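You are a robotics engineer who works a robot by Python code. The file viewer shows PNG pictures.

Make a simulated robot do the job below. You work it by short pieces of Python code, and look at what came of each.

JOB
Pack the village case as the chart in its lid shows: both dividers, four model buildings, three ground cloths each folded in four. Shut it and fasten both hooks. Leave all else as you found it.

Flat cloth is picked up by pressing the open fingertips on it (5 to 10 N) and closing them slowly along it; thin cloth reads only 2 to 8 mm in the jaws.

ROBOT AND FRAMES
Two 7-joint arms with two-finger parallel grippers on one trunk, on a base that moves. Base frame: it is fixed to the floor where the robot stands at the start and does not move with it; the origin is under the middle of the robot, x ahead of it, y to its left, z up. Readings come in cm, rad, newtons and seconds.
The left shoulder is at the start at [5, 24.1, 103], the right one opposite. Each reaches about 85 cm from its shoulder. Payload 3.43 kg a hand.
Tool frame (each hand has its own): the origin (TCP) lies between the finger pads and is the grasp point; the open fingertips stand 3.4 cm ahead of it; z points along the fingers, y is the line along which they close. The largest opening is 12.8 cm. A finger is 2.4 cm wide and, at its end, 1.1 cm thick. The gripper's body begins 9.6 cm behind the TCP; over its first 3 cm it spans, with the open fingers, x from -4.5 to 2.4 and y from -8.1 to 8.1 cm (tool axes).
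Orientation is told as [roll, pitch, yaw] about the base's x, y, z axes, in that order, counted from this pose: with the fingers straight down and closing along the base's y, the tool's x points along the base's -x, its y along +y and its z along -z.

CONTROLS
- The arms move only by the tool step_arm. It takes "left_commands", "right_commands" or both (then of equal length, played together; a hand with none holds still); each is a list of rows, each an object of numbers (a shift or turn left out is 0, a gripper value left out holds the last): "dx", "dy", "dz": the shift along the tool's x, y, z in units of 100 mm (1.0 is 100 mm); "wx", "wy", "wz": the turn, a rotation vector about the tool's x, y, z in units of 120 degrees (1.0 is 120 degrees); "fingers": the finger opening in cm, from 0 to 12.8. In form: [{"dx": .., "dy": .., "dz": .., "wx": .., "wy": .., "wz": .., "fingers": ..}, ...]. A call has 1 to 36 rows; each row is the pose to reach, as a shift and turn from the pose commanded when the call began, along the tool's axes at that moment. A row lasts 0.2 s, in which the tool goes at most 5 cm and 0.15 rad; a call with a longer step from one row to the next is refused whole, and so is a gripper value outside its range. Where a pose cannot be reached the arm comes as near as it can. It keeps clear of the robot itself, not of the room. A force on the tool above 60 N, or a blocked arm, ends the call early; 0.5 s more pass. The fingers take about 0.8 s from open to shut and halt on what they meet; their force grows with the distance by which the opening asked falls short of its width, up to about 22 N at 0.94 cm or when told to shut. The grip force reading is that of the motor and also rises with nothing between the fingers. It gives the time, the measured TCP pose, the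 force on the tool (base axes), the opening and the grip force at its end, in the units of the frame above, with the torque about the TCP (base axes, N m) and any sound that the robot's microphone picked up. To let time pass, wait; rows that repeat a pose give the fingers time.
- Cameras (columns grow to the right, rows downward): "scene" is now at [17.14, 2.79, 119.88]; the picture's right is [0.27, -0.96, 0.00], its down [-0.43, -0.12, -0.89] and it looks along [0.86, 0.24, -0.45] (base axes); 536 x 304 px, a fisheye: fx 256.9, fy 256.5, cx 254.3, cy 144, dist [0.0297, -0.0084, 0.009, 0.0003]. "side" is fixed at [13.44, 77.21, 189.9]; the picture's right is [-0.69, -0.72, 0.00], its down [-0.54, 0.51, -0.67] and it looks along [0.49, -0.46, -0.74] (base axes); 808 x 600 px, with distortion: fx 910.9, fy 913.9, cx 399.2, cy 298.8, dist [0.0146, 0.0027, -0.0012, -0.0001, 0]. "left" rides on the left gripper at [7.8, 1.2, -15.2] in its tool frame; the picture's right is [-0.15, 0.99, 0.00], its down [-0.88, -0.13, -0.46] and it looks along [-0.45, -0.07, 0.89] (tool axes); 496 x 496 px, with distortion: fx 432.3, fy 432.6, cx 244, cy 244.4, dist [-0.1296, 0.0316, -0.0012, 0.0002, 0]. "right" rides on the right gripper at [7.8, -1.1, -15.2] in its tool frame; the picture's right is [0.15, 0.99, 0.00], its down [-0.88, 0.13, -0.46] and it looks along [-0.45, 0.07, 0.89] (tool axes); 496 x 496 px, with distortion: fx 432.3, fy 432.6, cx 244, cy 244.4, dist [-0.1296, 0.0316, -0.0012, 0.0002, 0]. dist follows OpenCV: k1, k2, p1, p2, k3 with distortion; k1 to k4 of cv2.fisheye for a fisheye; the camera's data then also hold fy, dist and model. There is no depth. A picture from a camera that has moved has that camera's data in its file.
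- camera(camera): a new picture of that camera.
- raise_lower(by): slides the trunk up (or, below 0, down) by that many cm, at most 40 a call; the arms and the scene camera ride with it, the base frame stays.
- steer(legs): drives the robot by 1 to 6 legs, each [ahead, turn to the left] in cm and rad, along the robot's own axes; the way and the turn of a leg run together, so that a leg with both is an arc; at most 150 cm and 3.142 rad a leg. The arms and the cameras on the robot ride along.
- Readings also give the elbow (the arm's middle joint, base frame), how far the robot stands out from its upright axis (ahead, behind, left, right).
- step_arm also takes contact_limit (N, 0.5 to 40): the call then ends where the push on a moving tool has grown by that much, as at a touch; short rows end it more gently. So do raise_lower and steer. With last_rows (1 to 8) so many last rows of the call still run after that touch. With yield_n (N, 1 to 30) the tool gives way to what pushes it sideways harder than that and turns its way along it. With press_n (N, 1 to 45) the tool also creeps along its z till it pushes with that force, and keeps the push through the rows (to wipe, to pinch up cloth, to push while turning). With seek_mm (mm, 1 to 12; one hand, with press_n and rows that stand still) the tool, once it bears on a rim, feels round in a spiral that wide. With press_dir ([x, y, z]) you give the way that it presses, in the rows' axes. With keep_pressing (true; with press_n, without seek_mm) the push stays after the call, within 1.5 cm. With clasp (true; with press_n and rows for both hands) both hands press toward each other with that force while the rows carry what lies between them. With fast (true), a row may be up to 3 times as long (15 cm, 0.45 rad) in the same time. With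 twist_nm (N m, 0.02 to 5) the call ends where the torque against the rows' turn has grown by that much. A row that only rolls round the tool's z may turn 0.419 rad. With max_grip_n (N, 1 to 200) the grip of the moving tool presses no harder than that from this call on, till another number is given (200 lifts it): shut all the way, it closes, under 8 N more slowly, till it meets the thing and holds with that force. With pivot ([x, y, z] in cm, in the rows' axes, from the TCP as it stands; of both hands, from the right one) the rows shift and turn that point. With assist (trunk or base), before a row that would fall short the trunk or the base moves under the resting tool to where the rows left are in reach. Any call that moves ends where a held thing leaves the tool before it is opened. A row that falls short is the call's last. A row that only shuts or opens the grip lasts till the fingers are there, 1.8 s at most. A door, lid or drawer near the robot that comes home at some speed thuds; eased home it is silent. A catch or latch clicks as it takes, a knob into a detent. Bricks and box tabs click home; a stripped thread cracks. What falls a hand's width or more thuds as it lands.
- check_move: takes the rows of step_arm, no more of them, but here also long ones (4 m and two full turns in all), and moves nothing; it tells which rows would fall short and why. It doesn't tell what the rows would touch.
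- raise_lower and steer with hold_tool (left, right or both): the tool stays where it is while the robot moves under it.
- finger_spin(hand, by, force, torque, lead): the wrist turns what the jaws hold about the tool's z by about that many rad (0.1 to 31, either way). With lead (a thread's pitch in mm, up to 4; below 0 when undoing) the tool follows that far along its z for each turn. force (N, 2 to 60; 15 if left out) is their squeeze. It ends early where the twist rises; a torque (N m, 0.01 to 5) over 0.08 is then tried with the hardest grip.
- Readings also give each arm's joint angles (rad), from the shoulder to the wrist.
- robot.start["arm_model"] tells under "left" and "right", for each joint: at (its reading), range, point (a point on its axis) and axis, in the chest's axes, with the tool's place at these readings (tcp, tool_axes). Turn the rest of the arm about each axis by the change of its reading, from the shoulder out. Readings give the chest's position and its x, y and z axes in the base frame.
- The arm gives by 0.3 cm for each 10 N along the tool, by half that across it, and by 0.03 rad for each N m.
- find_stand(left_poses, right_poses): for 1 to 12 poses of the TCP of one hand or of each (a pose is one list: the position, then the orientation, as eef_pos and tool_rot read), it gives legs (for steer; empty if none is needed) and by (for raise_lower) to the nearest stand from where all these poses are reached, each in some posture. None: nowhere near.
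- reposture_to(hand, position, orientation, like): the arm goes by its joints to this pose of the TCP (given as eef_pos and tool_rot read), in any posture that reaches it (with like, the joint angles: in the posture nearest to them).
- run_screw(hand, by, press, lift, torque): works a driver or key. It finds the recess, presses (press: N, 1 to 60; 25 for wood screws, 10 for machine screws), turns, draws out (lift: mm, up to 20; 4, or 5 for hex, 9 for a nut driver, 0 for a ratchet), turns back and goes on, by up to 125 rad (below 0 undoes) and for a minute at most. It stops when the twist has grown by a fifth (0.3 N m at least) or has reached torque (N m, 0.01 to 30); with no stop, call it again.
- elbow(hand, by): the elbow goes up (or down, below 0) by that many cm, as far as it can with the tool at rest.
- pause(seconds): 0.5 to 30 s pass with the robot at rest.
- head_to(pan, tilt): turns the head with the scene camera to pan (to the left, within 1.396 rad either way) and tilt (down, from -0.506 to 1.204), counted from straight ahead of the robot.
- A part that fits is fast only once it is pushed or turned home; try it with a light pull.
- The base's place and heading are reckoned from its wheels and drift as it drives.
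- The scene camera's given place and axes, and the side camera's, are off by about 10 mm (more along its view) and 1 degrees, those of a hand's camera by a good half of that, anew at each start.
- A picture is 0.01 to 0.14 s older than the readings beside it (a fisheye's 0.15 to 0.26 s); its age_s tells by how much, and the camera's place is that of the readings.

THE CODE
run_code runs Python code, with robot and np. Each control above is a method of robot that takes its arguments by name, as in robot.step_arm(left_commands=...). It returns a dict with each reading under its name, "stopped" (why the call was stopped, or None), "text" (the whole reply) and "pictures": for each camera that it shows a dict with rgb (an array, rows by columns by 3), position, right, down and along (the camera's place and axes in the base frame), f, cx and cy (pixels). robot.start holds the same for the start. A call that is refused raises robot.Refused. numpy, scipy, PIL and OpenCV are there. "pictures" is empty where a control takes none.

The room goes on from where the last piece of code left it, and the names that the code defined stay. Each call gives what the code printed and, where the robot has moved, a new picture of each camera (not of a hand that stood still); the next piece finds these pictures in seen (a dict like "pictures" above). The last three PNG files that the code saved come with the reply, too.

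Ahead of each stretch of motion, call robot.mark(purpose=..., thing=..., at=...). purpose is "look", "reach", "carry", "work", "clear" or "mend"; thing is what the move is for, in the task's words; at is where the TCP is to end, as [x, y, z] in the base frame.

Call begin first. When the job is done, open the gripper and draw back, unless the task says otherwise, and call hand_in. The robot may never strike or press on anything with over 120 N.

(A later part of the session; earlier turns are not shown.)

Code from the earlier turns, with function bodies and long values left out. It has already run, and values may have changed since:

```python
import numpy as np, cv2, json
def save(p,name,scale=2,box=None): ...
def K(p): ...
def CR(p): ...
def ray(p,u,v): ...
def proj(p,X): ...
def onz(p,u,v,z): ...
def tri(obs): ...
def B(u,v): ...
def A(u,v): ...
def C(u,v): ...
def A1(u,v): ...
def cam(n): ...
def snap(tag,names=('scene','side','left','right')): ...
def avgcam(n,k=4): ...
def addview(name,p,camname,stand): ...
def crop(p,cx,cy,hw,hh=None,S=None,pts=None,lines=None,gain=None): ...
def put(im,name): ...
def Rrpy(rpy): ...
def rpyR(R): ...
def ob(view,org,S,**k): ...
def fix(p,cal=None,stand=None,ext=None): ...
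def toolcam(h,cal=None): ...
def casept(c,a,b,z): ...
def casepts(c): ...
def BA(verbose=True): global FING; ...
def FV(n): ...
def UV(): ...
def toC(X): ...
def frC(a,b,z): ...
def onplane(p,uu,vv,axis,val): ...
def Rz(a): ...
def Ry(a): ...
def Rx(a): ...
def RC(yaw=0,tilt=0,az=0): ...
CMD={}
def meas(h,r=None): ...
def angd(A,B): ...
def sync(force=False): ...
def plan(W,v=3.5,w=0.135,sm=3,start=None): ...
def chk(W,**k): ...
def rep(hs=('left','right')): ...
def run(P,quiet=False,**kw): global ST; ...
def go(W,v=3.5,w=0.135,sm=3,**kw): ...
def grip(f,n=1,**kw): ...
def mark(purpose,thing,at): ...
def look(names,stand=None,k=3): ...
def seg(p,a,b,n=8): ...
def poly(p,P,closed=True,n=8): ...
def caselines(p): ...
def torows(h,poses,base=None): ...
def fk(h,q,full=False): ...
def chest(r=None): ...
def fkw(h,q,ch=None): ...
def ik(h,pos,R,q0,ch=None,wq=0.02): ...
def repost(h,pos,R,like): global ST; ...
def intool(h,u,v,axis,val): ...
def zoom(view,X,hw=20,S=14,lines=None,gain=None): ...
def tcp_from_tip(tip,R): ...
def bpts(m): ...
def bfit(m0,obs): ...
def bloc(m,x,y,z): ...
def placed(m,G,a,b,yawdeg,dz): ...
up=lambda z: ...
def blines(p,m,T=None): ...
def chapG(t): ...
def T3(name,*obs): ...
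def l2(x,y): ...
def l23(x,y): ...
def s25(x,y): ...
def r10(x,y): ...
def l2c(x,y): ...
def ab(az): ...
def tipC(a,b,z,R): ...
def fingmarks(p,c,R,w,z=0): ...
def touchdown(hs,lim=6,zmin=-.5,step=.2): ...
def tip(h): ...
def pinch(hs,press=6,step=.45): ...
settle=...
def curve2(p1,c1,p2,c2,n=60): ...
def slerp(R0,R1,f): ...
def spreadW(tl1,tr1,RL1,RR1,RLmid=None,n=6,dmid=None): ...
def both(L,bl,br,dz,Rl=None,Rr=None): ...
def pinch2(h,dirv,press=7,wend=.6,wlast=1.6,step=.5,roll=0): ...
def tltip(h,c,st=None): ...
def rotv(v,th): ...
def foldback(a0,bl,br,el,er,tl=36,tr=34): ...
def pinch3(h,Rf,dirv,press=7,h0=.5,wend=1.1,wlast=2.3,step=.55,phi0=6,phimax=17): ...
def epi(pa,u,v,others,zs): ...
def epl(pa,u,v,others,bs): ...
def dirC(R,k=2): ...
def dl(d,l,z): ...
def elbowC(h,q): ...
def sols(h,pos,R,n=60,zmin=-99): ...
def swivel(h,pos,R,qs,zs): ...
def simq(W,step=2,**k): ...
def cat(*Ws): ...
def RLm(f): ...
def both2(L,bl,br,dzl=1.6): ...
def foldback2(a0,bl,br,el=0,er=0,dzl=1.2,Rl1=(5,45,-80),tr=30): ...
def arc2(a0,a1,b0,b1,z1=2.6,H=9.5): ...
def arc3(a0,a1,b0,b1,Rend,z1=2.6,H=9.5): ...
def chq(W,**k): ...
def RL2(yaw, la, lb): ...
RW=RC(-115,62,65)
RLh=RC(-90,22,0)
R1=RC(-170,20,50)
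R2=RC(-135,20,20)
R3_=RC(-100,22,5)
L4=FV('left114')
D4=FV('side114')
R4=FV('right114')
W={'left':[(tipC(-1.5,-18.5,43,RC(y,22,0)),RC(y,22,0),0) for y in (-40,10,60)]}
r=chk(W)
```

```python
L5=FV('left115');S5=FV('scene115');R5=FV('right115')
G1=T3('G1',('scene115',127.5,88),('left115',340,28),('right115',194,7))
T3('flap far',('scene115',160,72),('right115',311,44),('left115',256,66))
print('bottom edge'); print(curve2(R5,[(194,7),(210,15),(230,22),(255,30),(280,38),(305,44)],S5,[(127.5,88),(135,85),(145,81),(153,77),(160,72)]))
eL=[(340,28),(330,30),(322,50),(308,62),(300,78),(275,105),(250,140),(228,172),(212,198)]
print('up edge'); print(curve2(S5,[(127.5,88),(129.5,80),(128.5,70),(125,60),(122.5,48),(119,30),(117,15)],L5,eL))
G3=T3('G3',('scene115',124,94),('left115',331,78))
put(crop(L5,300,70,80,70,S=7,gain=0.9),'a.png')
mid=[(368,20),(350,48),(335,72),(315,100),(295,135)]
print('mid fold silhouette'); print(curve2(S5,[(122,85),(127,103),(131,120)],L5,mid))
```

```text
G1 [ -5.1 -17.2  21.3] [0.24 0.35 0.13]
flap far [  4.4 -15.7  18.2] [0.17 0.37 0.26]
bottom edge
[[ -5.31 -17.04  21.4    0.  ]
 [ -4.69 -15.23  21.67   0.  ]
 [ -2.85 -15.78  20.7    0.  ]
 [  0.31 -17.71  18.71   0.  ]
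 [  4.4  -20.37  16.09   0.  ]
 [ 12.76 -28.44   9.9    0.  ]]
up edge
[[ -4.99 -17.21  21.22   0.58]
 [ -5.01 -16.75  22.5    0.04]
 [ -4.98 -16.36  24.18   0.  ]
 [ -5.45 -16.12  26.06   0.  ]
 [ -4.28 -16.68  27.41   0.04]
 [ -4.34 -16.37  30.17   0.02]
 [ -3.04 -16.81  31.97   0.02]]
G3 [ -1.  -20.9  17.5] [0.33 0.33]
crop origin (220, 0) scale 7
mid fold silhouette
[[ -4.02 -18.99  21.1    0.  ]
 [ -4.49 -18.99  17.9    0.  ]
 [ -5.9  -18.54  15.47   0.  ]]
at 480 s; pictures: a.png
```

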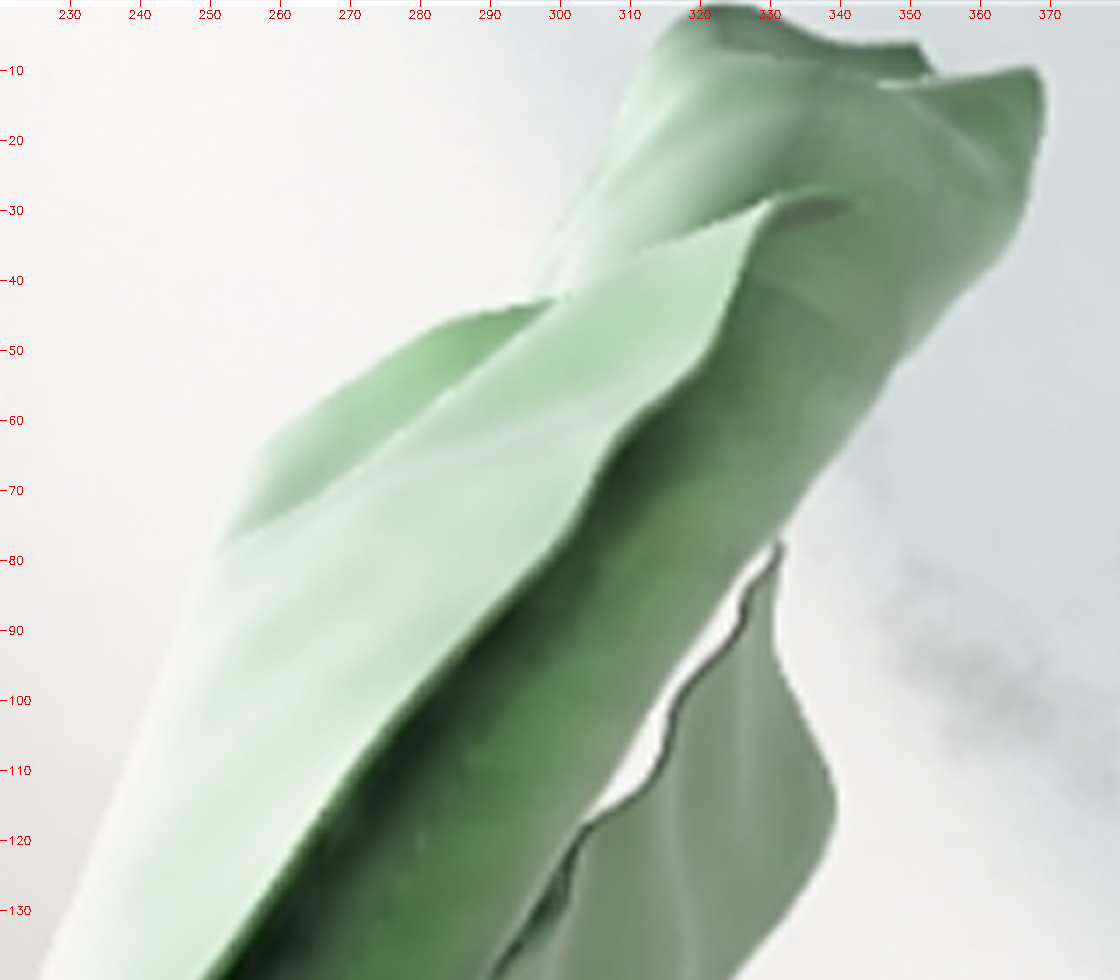

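```python
W={'left':[(tipC(-1.5,-18.8,43,RC(60+d,22,d)),RC(60+d,22,d),0) for d in (34,68)],
   'right':[(tipC(-8.5,-1,26,RW),RW,2.2),(tipC(-7,-4,28.5,RW),RW,2.2)]}
simq(W); r=chk(W)
if 'short' not in r['text']:
    mark('work','green ground cloth',W['left'][-1][0])
    go(W,w=0.11)
    settle()
    i=look(['scene','left','right','side'])
    print(tip('left'))
    put(crop(FV('left%d'%i),300,90,100,90,S=5,gain=0.9),'a.png')
    put(crop(FV('scene%d'%i),140,90,70,80,S=6,gain=1.2),'b.png')
    put(crop(FV('right%d'%i),248,130,120,130,S=4,gain=1.2),'c.png')
```

```text
left margin [0.27 0.39 0.02 0.65 0.44 0.02 0.53] min|q6| 1.77 elbow zmin 52 end [ 2.64 -0.01 -2.55  0.68  2.42 -1.99  2.47] [-30. -20.  53.] err 0.13
right margin [1.05 1.13 1.07 0.21 1.29 1.3  2.57] min|q6| 0.64 elbow zmin 32 end [ 1.92  0.73 -1.45  2.1  -1.55  0.7   0.43] [-24.  46.  35.] err 0.0
11 rows: every row is in reach
t 483.0 stopped: None []
left C [ -1.95 -17.66  46.01] rpy [-19.4 -10.8 129.7] F [0.7, 1.7, -1.3] w 0.18 g 21.6 q [2.627, -0.003, -2.506, 0.658, 2.384, -2.009, 2.471] elb [-29. -20.  53.]
right C [-8.21 -1.3  29.64] rpy [   0.4   61.6 -114.5] F [-0.3, -1.2, -0.6] w 2.16 g 0.0 q [1.904, 0.723, -1.44, 2.093, -1.548, 0.719, 0.419] elb [-23.  46.  35.]
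settled after 7
views 116
[ -1.47 -18.85  43.07]
crop origin (200, 0) scale 5
crop origin (70, 10) scale 6
crop origin (128, 0) scale 4
at 486 s; pictures: scene, right, left, side, a.png, b.png, c.png
```

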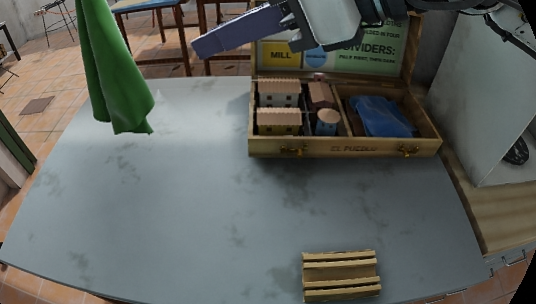

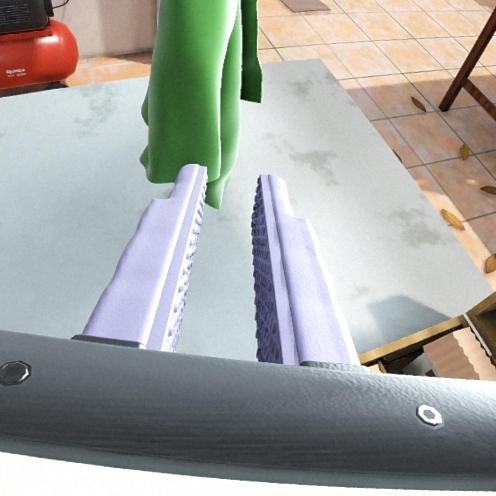

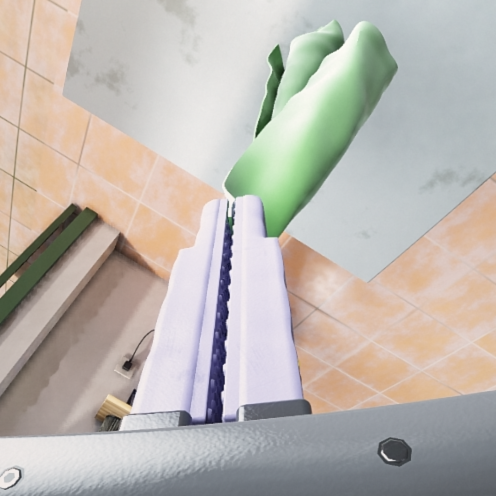

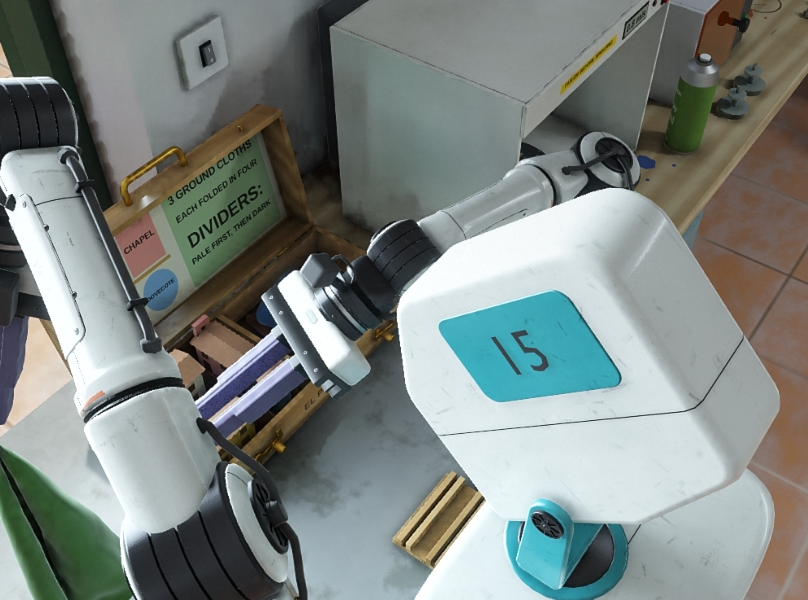

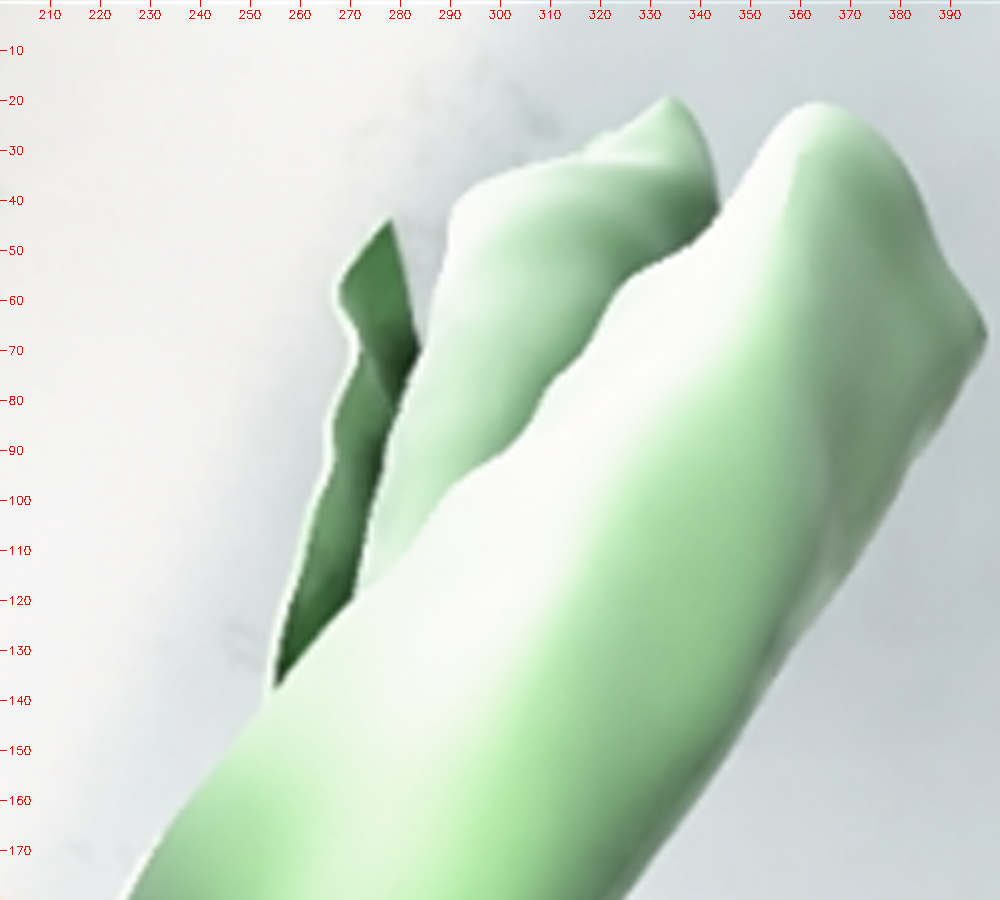

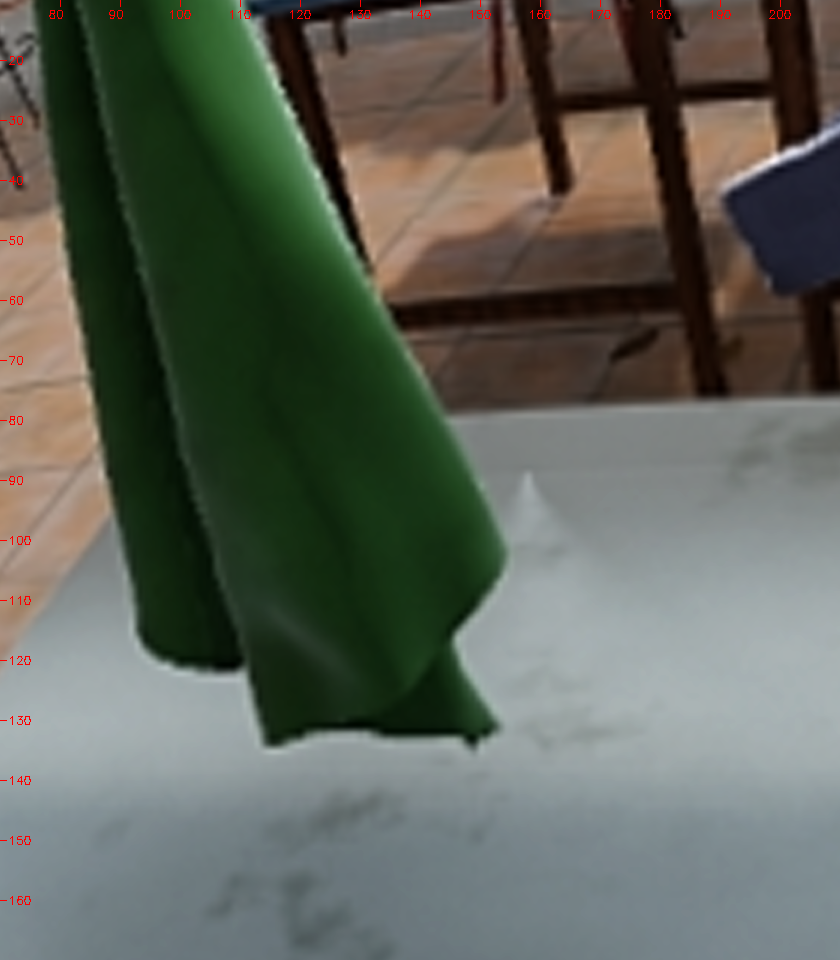

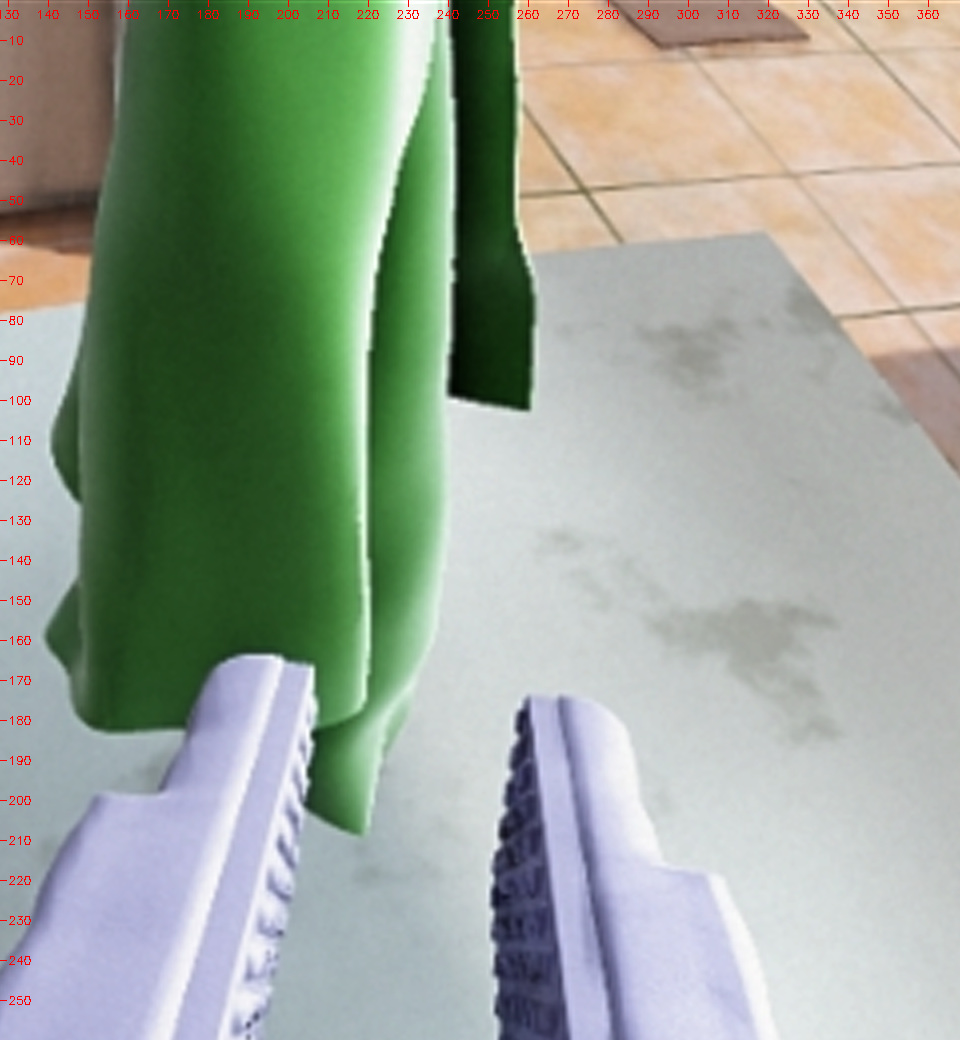

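```python
L6=FV('left116');S6=FV('scene116');R6=FV('right116')
G1=T3('G1',('left116',278,44),('right116',260,102))
eL=[(278,44),(268,57),(271,70),(266,85),(265,95),(260,112),(255,135)]
print('up edge'); print(curve2(R6,[(260,102),(261,88),(262,75),(257,55),(257,30),(256,5)],L6,eL))
print('bottom edge'); print(curve2(R6,[(260,102),(250,100.5),(241,99)],L6,[(278,44),(281,57),(284,70),(290,95)]))
T3('tail',('left116',334,20),('right116',218,208),('scene116',153,131))
T3('near lobe',('left116',363,21),('scene116',154,103),('right116',218,178))
T3('near lobe2',('left116',398,67),('scene116',115,134),('right116',150,180))
print(curve2(R6,[(239,130),(240,100),(241,60),(240,20)],L6,[(292,40),(284,70),(277,95),(271,120)]))
```

```text
G1 [  2.3 -19.3  20.1] [0.12 0.12]
up edge
[[  2.46 -19.81  19.76   0.04]
 [  2.51 -20.24  20.89   0.  ]
 [  2.23 -19.93  22.41   0.04]
 [  1.51 -20.06  24.25   0.  ]
 [  1.2  -20.11  26.34   0.02]
 [  0.76 -20.07  28.31   0.  ]]
bottom edge
[[  2.23 -19.4   20.11   0.02]
 [  1.66 -20.15  19.78   0.02]
 [  1.11 -20.85  19.5    0.02]]
tail [ -0.7 -18.3   8. ] [0.18 0.11 0.1 ]
near lobe [ -2.8 -14.9  16.5] [0.22 0.16 0.16]
near lobe2 [ -8.4 -18.2  14.9] [1.59 2.16 0.72]
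[[  1.43 -20.88  15.88   0.  ]
 [  0.95 -20.62  19.58   0.06]
 [  0.43 -20.54  23.61   0.02]
 [ -0.07 -20.54  26.97   0.02]]
at 486 s; pictures: none, as the robot has not moved
```

```python
W={'left':[(tipC(-1.5,-18.8,43,RC(60+d,22,d)),RC(60+d,22,d),0) for d in (43,18)]}
r=chk(W)
if 'short' not in r['text']:
    go(W,w=0.07)
    settle()
    i=look(['scene','left','right','side'])
    print(tip('left'))
    put(crop(FV('left%d'%i),300,90,100,90,S=5,gain=0.9),'a.png')
    put(crop(FV('scene%d'%i),140,90,70,80,S=6,gain=1.2),'b.png')
    put(crop(FV('right%d'%i),248,130,120,130,S=4,gain=1.2),'c.png')
```

```text
9 rows: every row is in reach
t 489.1 stopped: None []
left C [ -2.66 -18.46  45.99] rpy [-19.4 -10.8  79.7] F [0.8, -1.1, -2.1] w 0.18 g 21.5 q [2.697, 0.38, -2.089, 1.096, 2.164, -1.805, 1.915] elb [-32. -31.  53.]
settled after 1
views 117
[ -1.44 -18.85  43.05]
crop origin (200, 0) scale 5
crop origin (70, 10) scale 6
crop origin (128, 0) scale 4
at 489 s; pictures: scene, left, side, a.png, b.png, c.png
```

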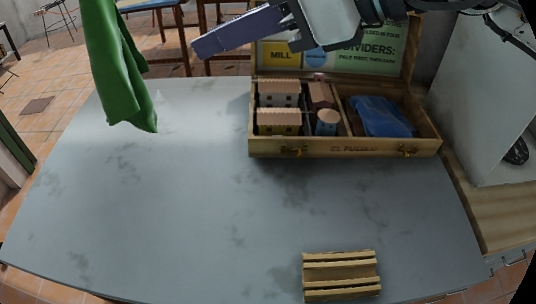

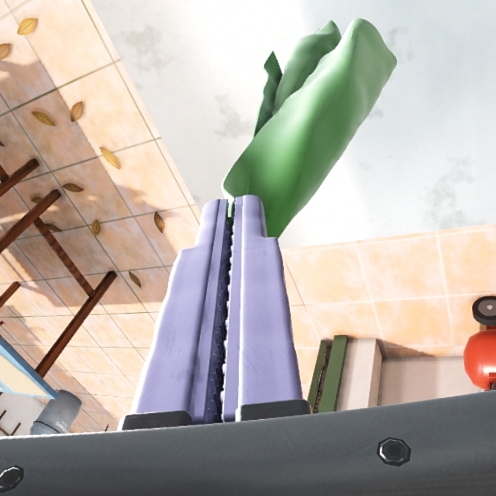

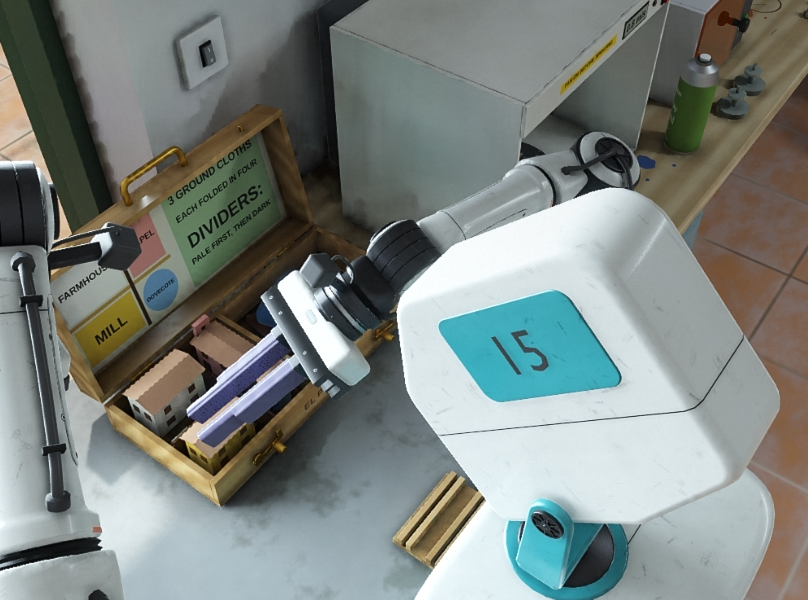

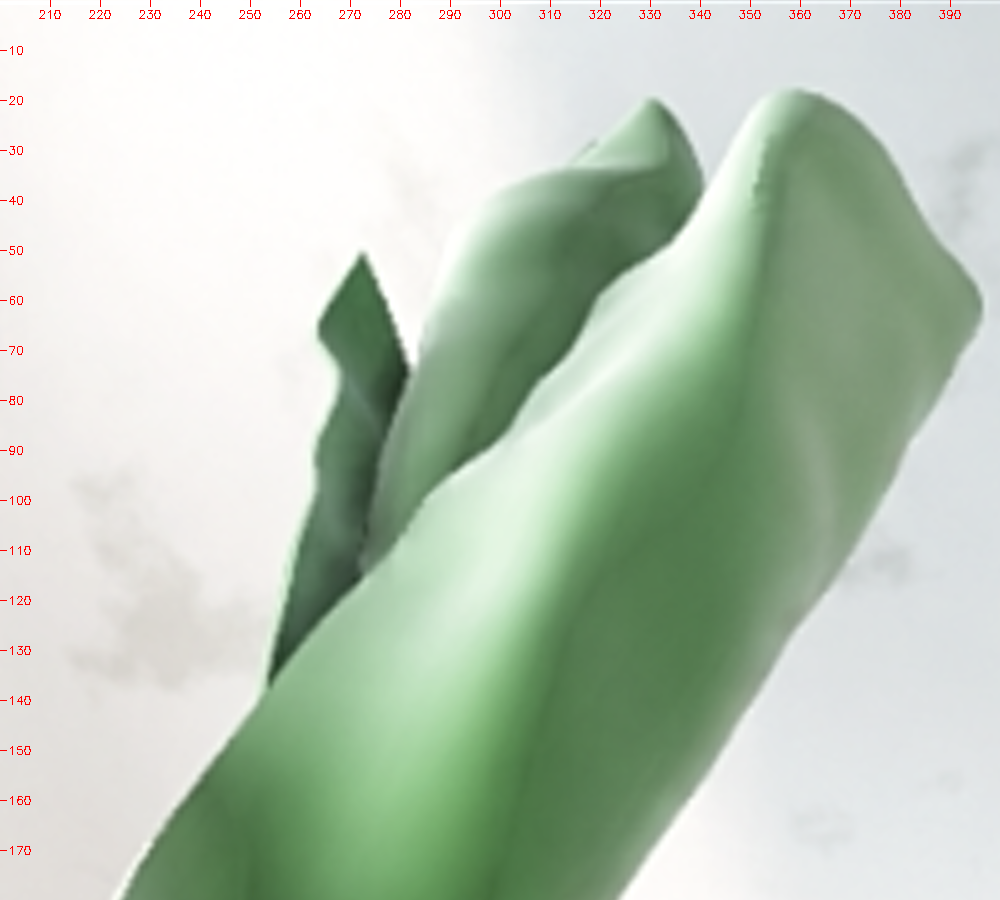

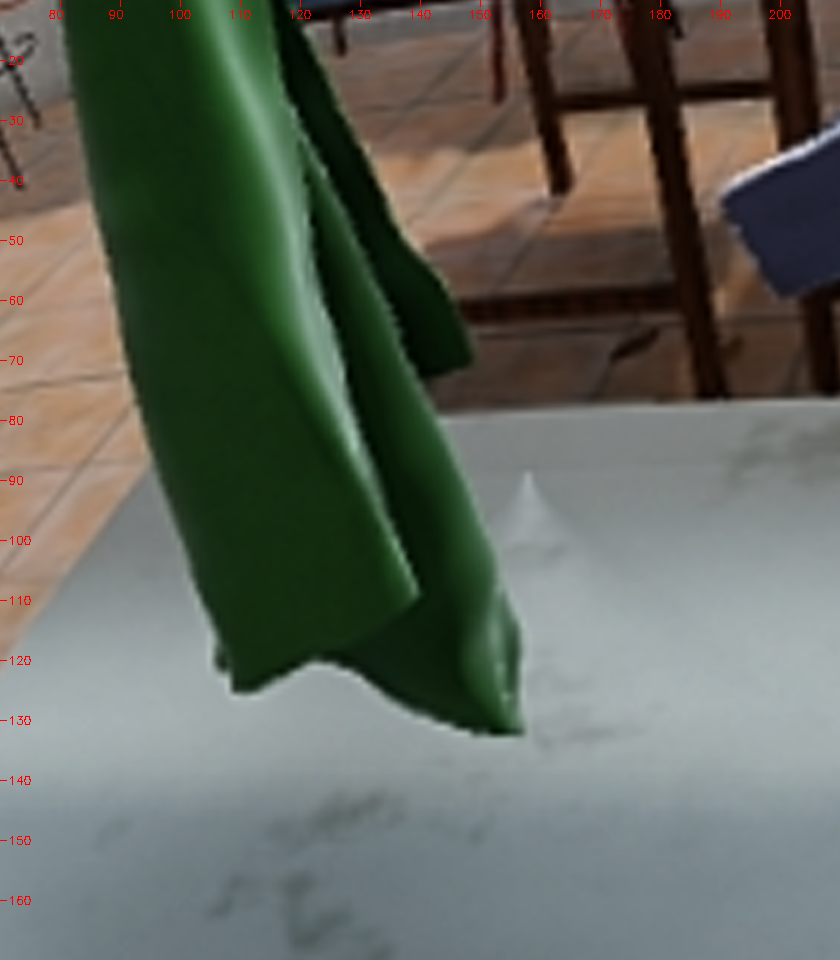

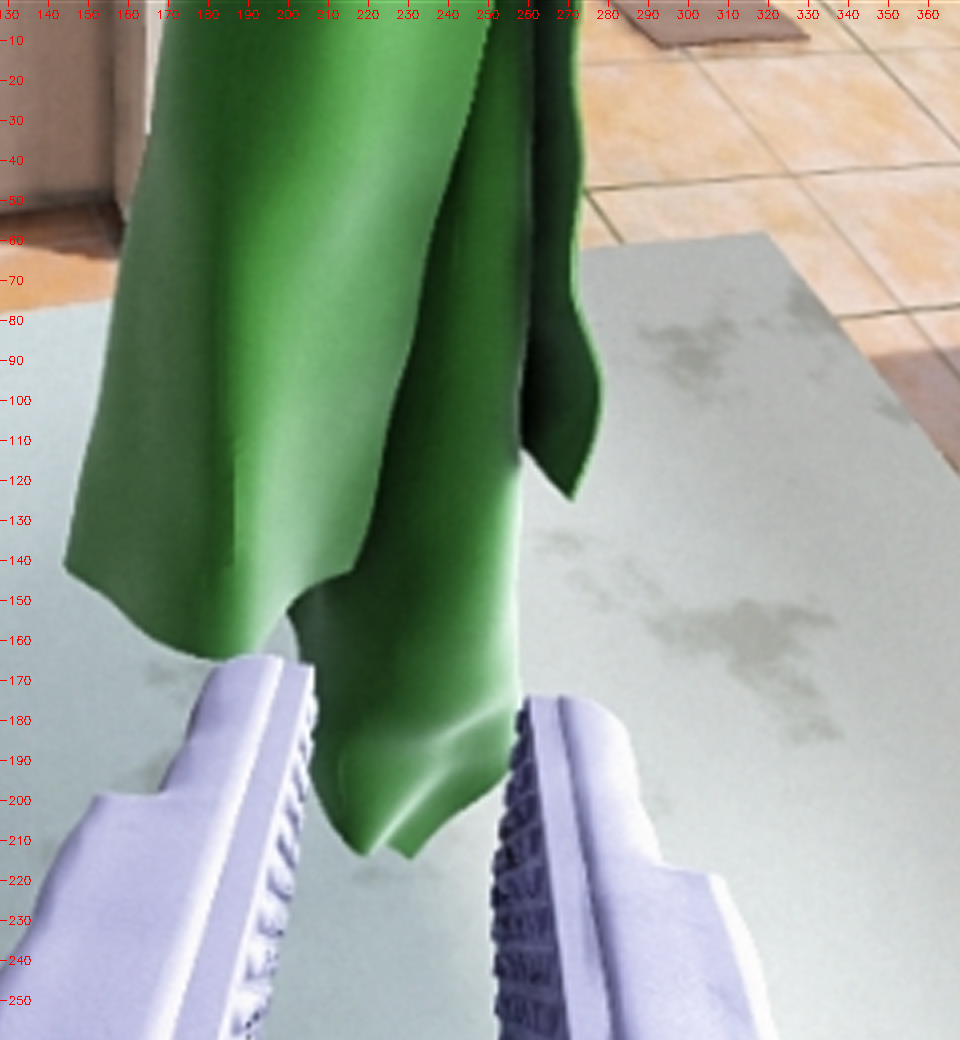

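```python
L7=FV('left117');S7=FV('scene117');R7=FV('right117')
G1=T3('G1',('left117',272.5,51),('right117',271,125),('scene117',148.5,70))
eR=[(271,125),(276,108),(278,95),(272,75),(272,55),(273,35),(271,5)]
eS=[(148.5,70),(146,62),(142,55),(137,50),(132,40),(126,28),(120,15)]
print('up edge'); print(curve2(S7,eS,R7,eR))
print('bottom edge'); print(curve2(S7,[(148.5,70),(145,72),(141,73)],R7,[(271,125),(264,118),(258,111),(250,102)]))
print(curve2(L7,[(272.5,51),(277,62),(281,73)],R7,[(271,125),(264,118),(258,111),(250,102)]))
print('mid fold'); print(curve2(S7,[(123,38),(130,50),(136,65),(144,82),(151,98)],R7,[(260,10),(260,50),(259,90),(258,120),(257,160),(257,185)]))
```

```text
G1 [  2.1 -16.7  19.9] [0.13 0.04 0.16]
up edge
[[  2.33 -17.01  19.83   0.02]
 [  2.5  -17.17  21.37   0.02]
 [  2.3  -17.46  22.9    0.06]
 [  1.91 -17.92  24.09   0.06]
 [  1.66 -18.17  26.06   0.02]
 [  1.26 -18.45  28.44   0.04]
 [  0.64 -18.11  30.2    1.58]]
bottom edge
[[  2.02 -16.85  20.     0.  ]
 [  2.23 -17.74  19.53   0.02]
 [  2.12 -18.52  19.47   0.  ]]
[[  2.13 -16.63  19.98   0.08]
 [  2.33 -17.76  19.41   0.  ]
 [  2.49 -18.92  18.93   0.  ]]
mid fold
[[  1.02 -19.3   26.84   0.08]
 [  1.18 -18.79  24.56   0.06]
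 [  1.61 -18.72  21.38   0.06]
 [  2.06 -18.46  17.6    0.04]
 [  2.66 -18.39  13.55   0.08]]
at 489 s; pictures: none, as the robot has not moved
```

```python
azr=76; RRg=RC(azr-180,64,azr); dR=dirC(RRg); nR=np.array([-dR[1],dR[0],0]); nR/=np.linalg.norm(nR)
g=np.array([2.6,-18.5,20.3]); pre=g-6*dR
W={'right':[(tipC(*(g-10*dR),RRg),RRg,2.0),(tipC(*pre,RRg),RRg,2.0),(tipC(*g,RRg),RRg,2.0)]}
simq(W); r=chk(W)
if 'short' not in r['text']:
    mark('reach','green ground cloth',tipC(*g,RRg))
    go({'right':W['right'][:2]},v=2.5)
    i=look(['scene','left','right'])
    print(tip('right'))
    R3=FV('right%d'%i)
    print(proj(R3,frC(*G1)))
    put(crop(R3,230,170,90,110,S=5,gain=1.3),'a.png')
    put(crop(FV('left%d'%i),280,70,70,70,S=6,gain=0.9),'b.png')
    put(crop(FV('scene%d'%i),155,60,40,35,S=10,gain=1.3),'c.png')
```

```text
right margin [1.08 0.62 1.12 0.45 1.33 1.31 2.62] min|q6| 0.61 elbow zmin 28 end [ 1.59  0.22 -1.43  1.43 -1.38  0.61 -0.21] [-16.  32.  28.] err 0.01
8 rows: every row is in reach
  off right 0.38 0.006
t 491.3 stopped: None []
right C [  0.6  -10.36  23.83] rpy [  -0.2   63.7 -104.1] F [0.2, -1.3, 0.0] w 2.16 g 0.0 q [1.634, 0.379, -1.419, 1.58, -1.319, 0.646, -0.208] elb [-17.  37.  29.]
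views 118
[  1.33 -13.32  22.54]
[[230.65901982 180.84501618]]
crop origin (140, 60) scale 5
crop origin (210, 0) scale 6
crop origin (115, 25) scale 10
at 491 s; pictures: scene, right, side, a.png, b.png, c.png
```

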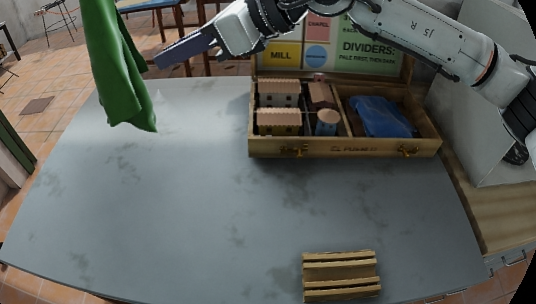

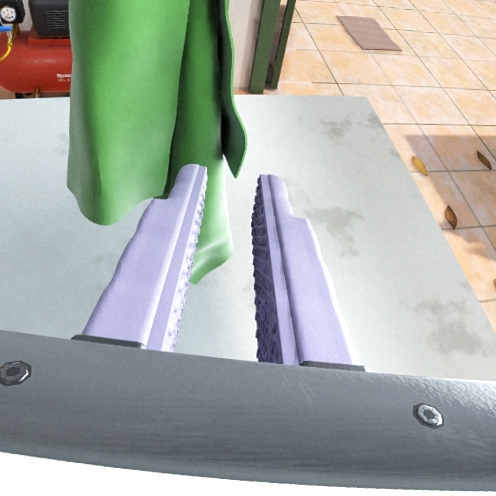

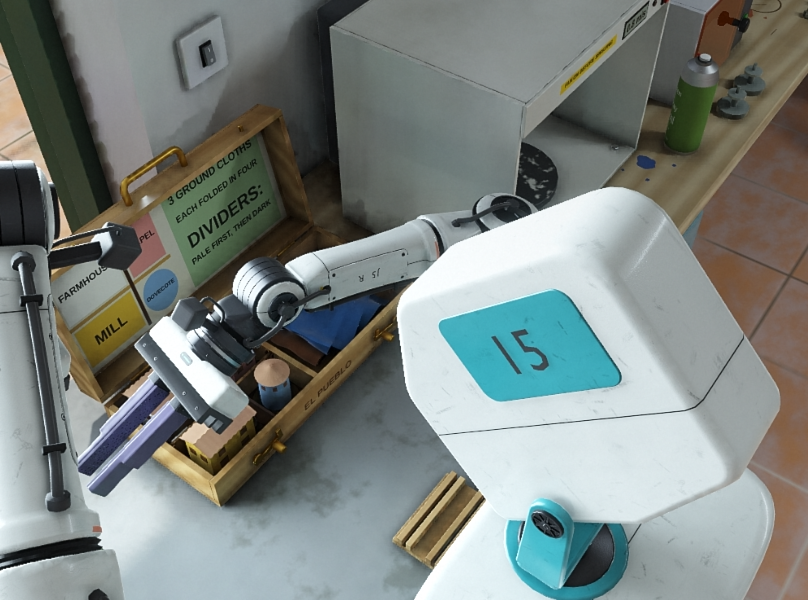

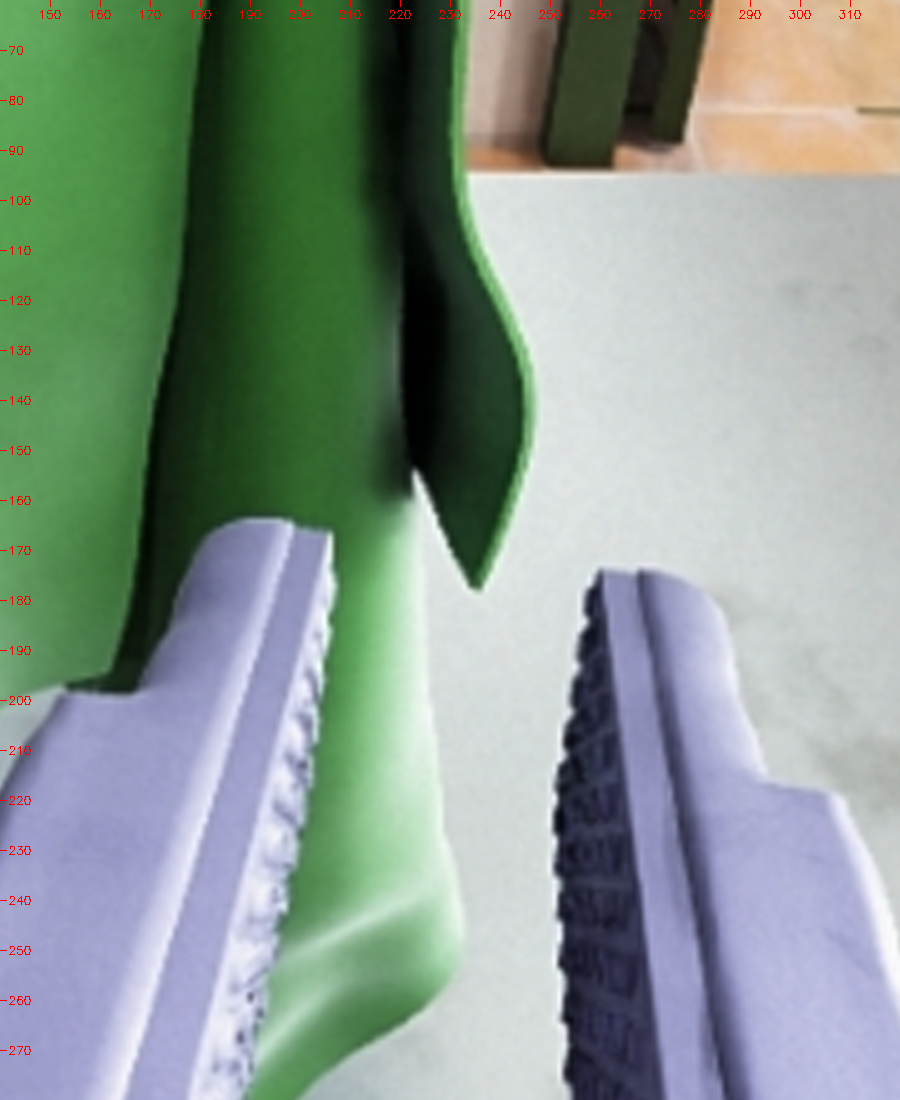

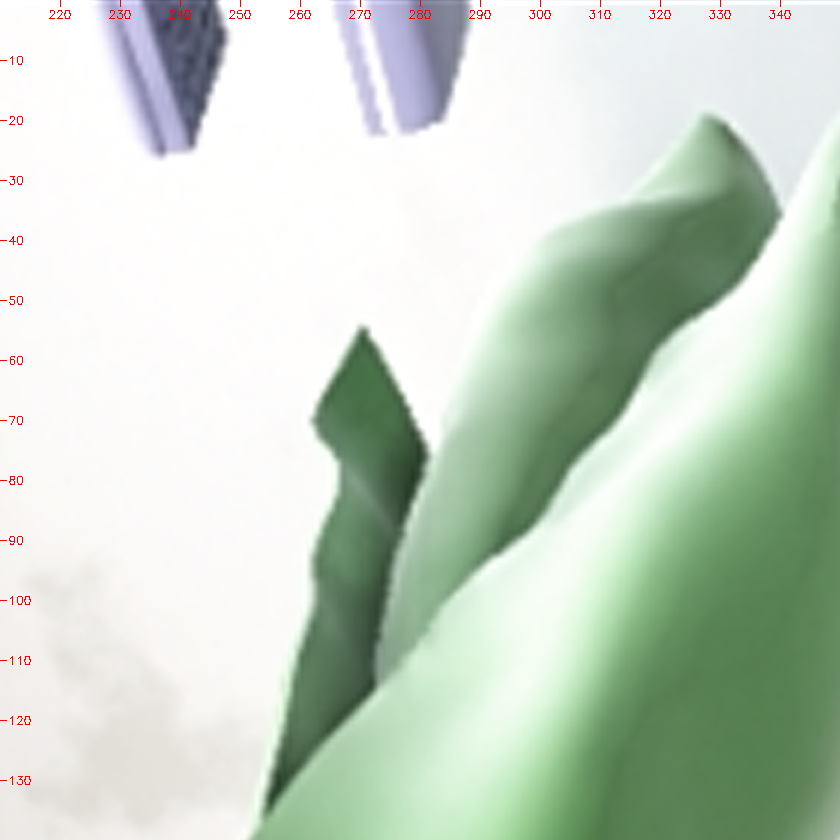

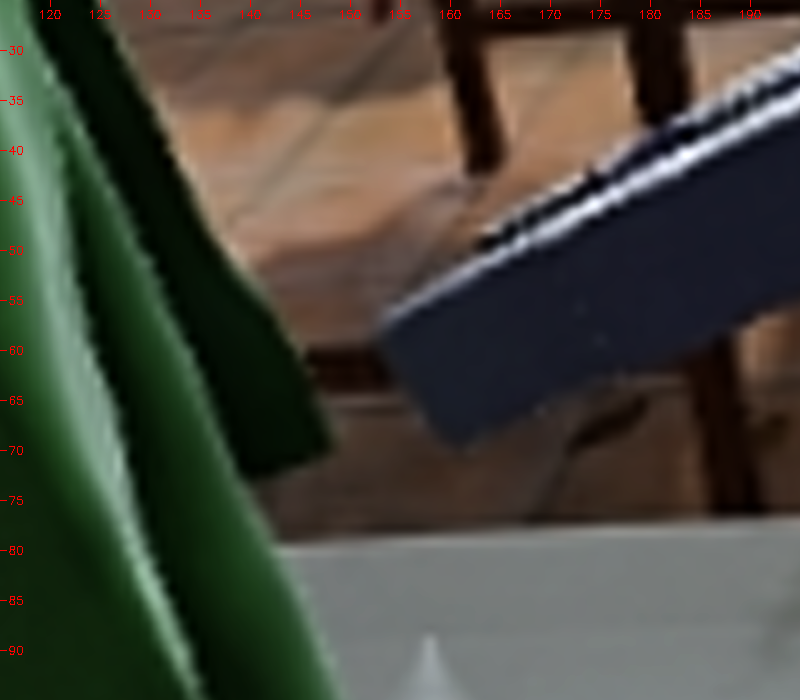

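```python
G1=T3('G1',('left118',270,54),('right118',236,178),('scene118',148,70))
c=tltip('right',G1); print(c, dirC(RRg,1))
want=np.array([-0.9,0.35*np.sign(-dirC(RRg,1)[0]),-1.9]); d=c-want
tgt=CMD['right'][0]+RRg@d
W={'right':[(tgt-RRg[:,2]*3,RRg,2.0),(tgt,RRg,2.0)]}
r=chk(W)
if 'short' not in r['text']:
    go(W,v=1.3)
    i=look(['right'],k=1); put(crop(FV('right%d'%i),230,170,90,110,S=4,gain=1.3),'c.png')
    grip({'right':0})
    i=look(['left','right','scene'])
    print(tip('right'),tltip('right',G1))
    put(crop(FV('right%d'%i),230,170,90,110,S=4,gain=1.3),'a.png')
    put(crop(FV('left%d'%i),280,70,70,70,S=6,gain=0.9),'b.png')
```

```text
G1 [  2.5 -17.   19.9] [0.17 0.03 0.18]
[-0.5   0.23  4.53] [0.97029573 0.2419219  0.        ]
4 rows: every row is in reach
  off right 0.46 0.005
t 493.4 stopped: None []
right C [  2.61 -15.97  21.29] rpy [  -0.2   63.7 -104.2] F [0.2, 0.4, 0.5] w 2.16 g 0.0 q [1.592, 0.192, -1.44, 1.381, -1.344, 0.611, -0.255] elb [-16.  31.  28.]
views 119
crop origin (140, 60) scale 4
  off right 0.43 0.005
t 495.1 stopped: None []
right C [  2.62 -15.97  21.32] rpy [  -0.2   63.7 -104.2] F [0.3, 0.2, 0.5] w 0.18 g 22.3 q [1.593, 0.192, -1.442, 1.381, -1.344, 0.611, -0.255] elb [-16.  31.  28.]
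views 120
[  3.36 -18.93  20.03] [-0.88 -0.39 -1.91]
crop origin (140, 60) scale 4
crop origin (210, 0) scale 6
at 497 s; pictures: scene, right, side, c.png, a.png, b.png
```

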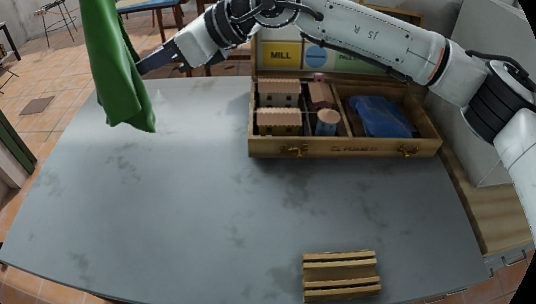

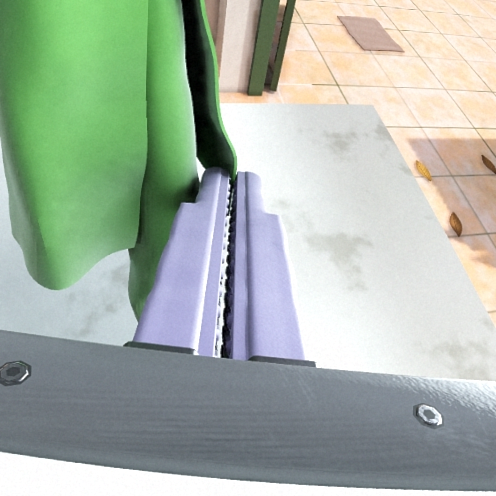

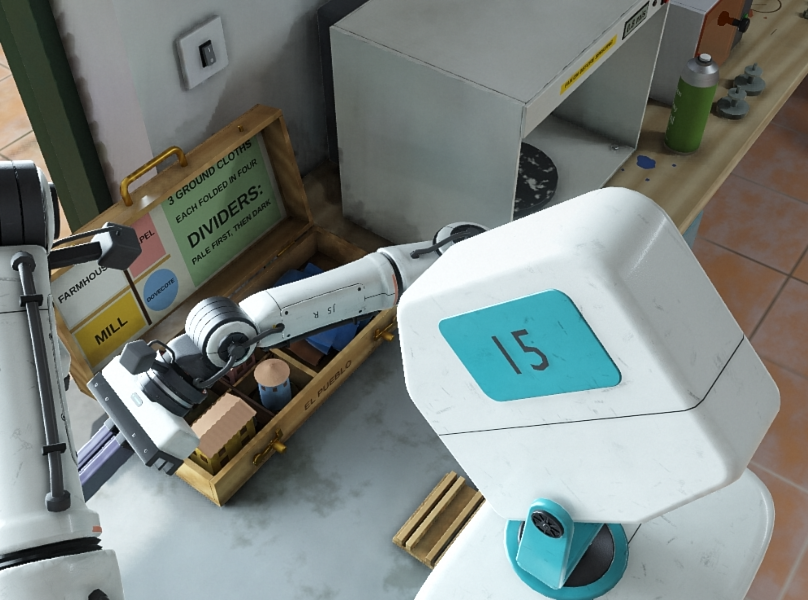

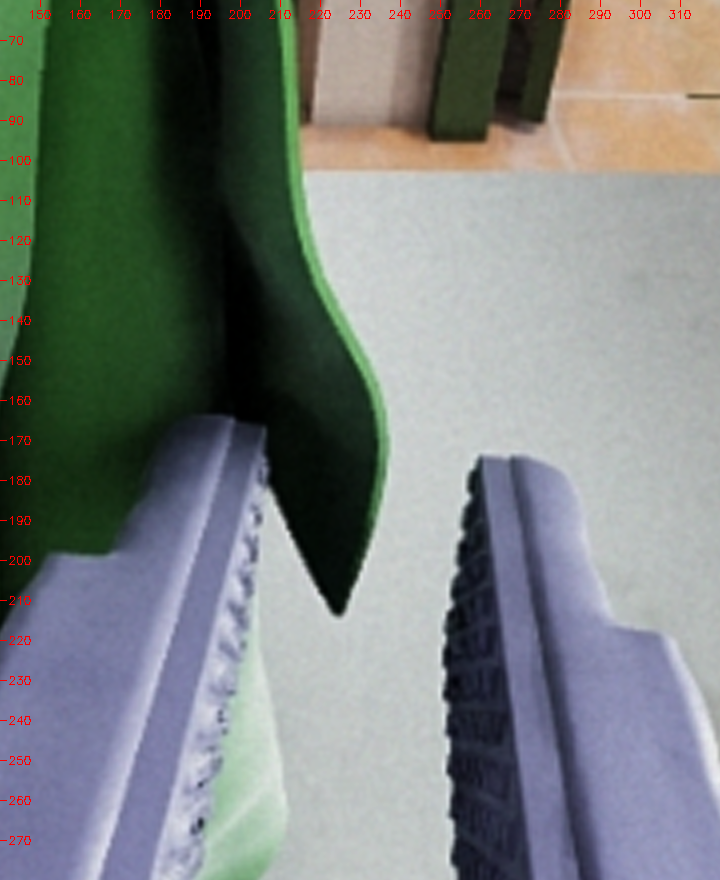

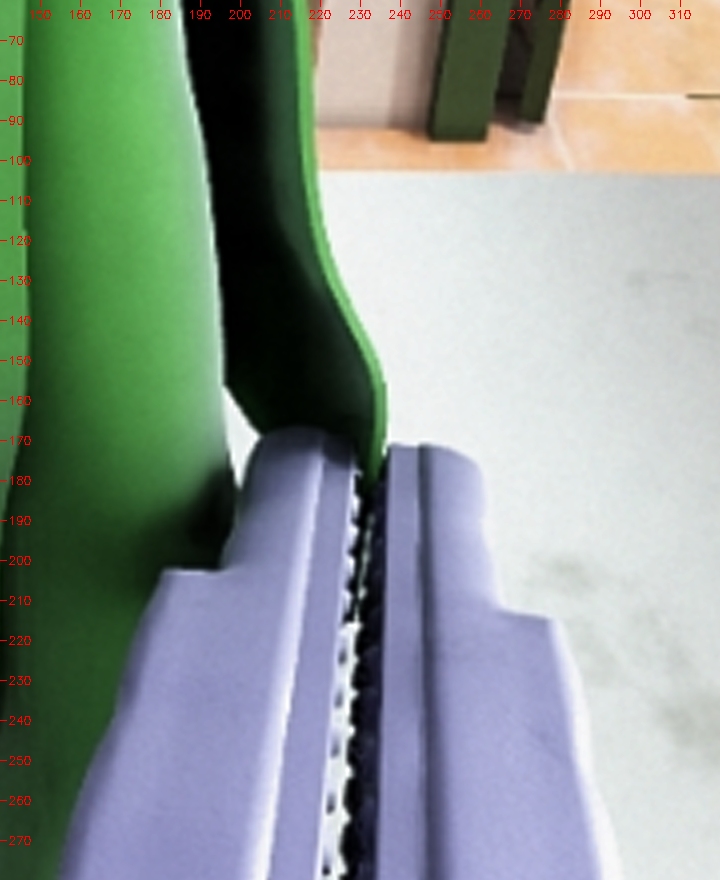

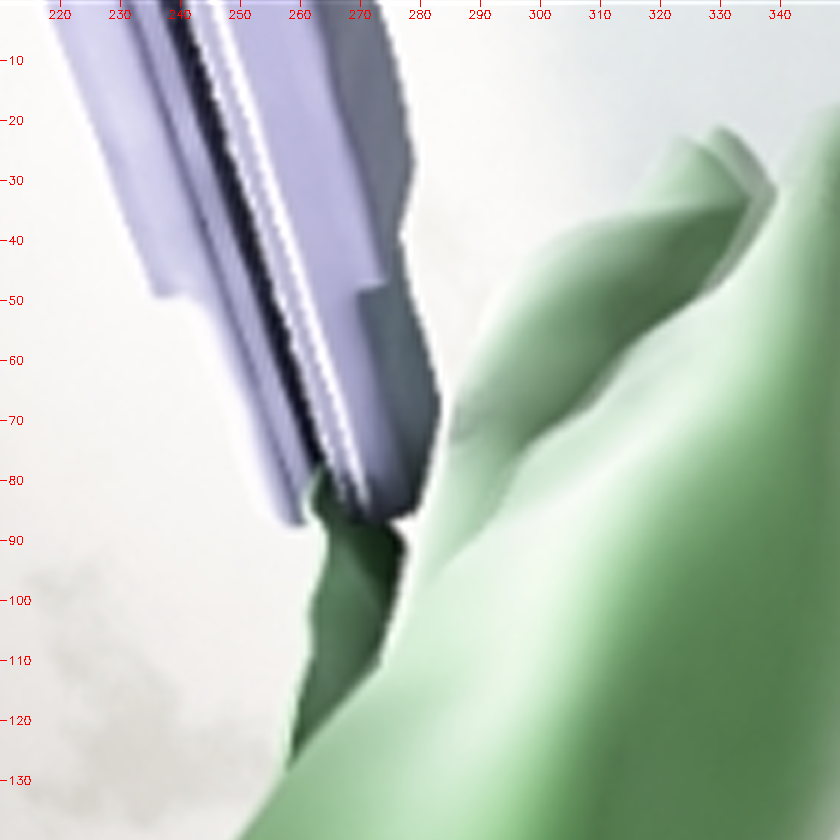

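```python
RLs=RC(-90,20,0); RRs=RC(-90,20,18)
def RLm(f): return RC(78-168*min(1,f*1.1),22-2*f,18*(1-f))
Wsp=spreadW((-10,-27.2,33.4),(-10,-2.3,33.9),RLs,RRs,RLmid=RLm,n=8)
simq(Wsp); r=chk(Wsp)
if 'short' not in r['text']:
    mark('work','green ground cloth',tipC(-10,-2.3,33.9,RRs))
    go(Wsp,v=2.0,w=0.11)
    settle()
    i=look(['scene','left','right','side'])
    print(tip('left'),tip('right'))
    put(crop(FV('scene%d'%i),150,130,150,130,S=4,gain=1.2),'a.png')
```

```text
left margin [0.27 0.79 0.48 0.75 0.7  0.13 1.12] min|q6| 1.8 elbow zmin 42 end [ 2.58  1.01 -1.74  1.76  1.99 -1.88 -0.77] [-36. -46.  42.] err 0.0
right margin [0.6  0.5  1.05 0.89 1.49 0.31 2.76] min|q6| 0.62 elbow zmin 28 end [ 2.36  0.1  -1.47  1.35 -1.12  1.69 -0.23] [-25.  28.  49.] err 0.0
24 rows: every row is in reach
t 502.9 stopped: None []
left C [-11.13 -27.25  36.45] rpy [ 19.8  -0.4 -89.8] F [0.4, -0.7, -2.5] w 0.18 g 22.3 q [2.58, 1.005, -1.749, 1.752, 1.997, -1.881, -0.775] elb [-36. -46.  42.]
right C [-11.03  -1.98  36.65] rpy [ 19.1   5.9 -89.1] F [-0.6, -0.7, -1.5] w 0.18 g 22.2 q [2.36, 0.093, -1.47, 1.354, -1.122, 1.695, -0.222] elb [-25.  28.  49.]
settled after 7
views 121
[ -9.98 -27.23  33.47] [-9.93 -2.33 33.67]
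crop origin (0, 0) scale 4
at 506 s; pictures: scene, right, left, side, a.png
```

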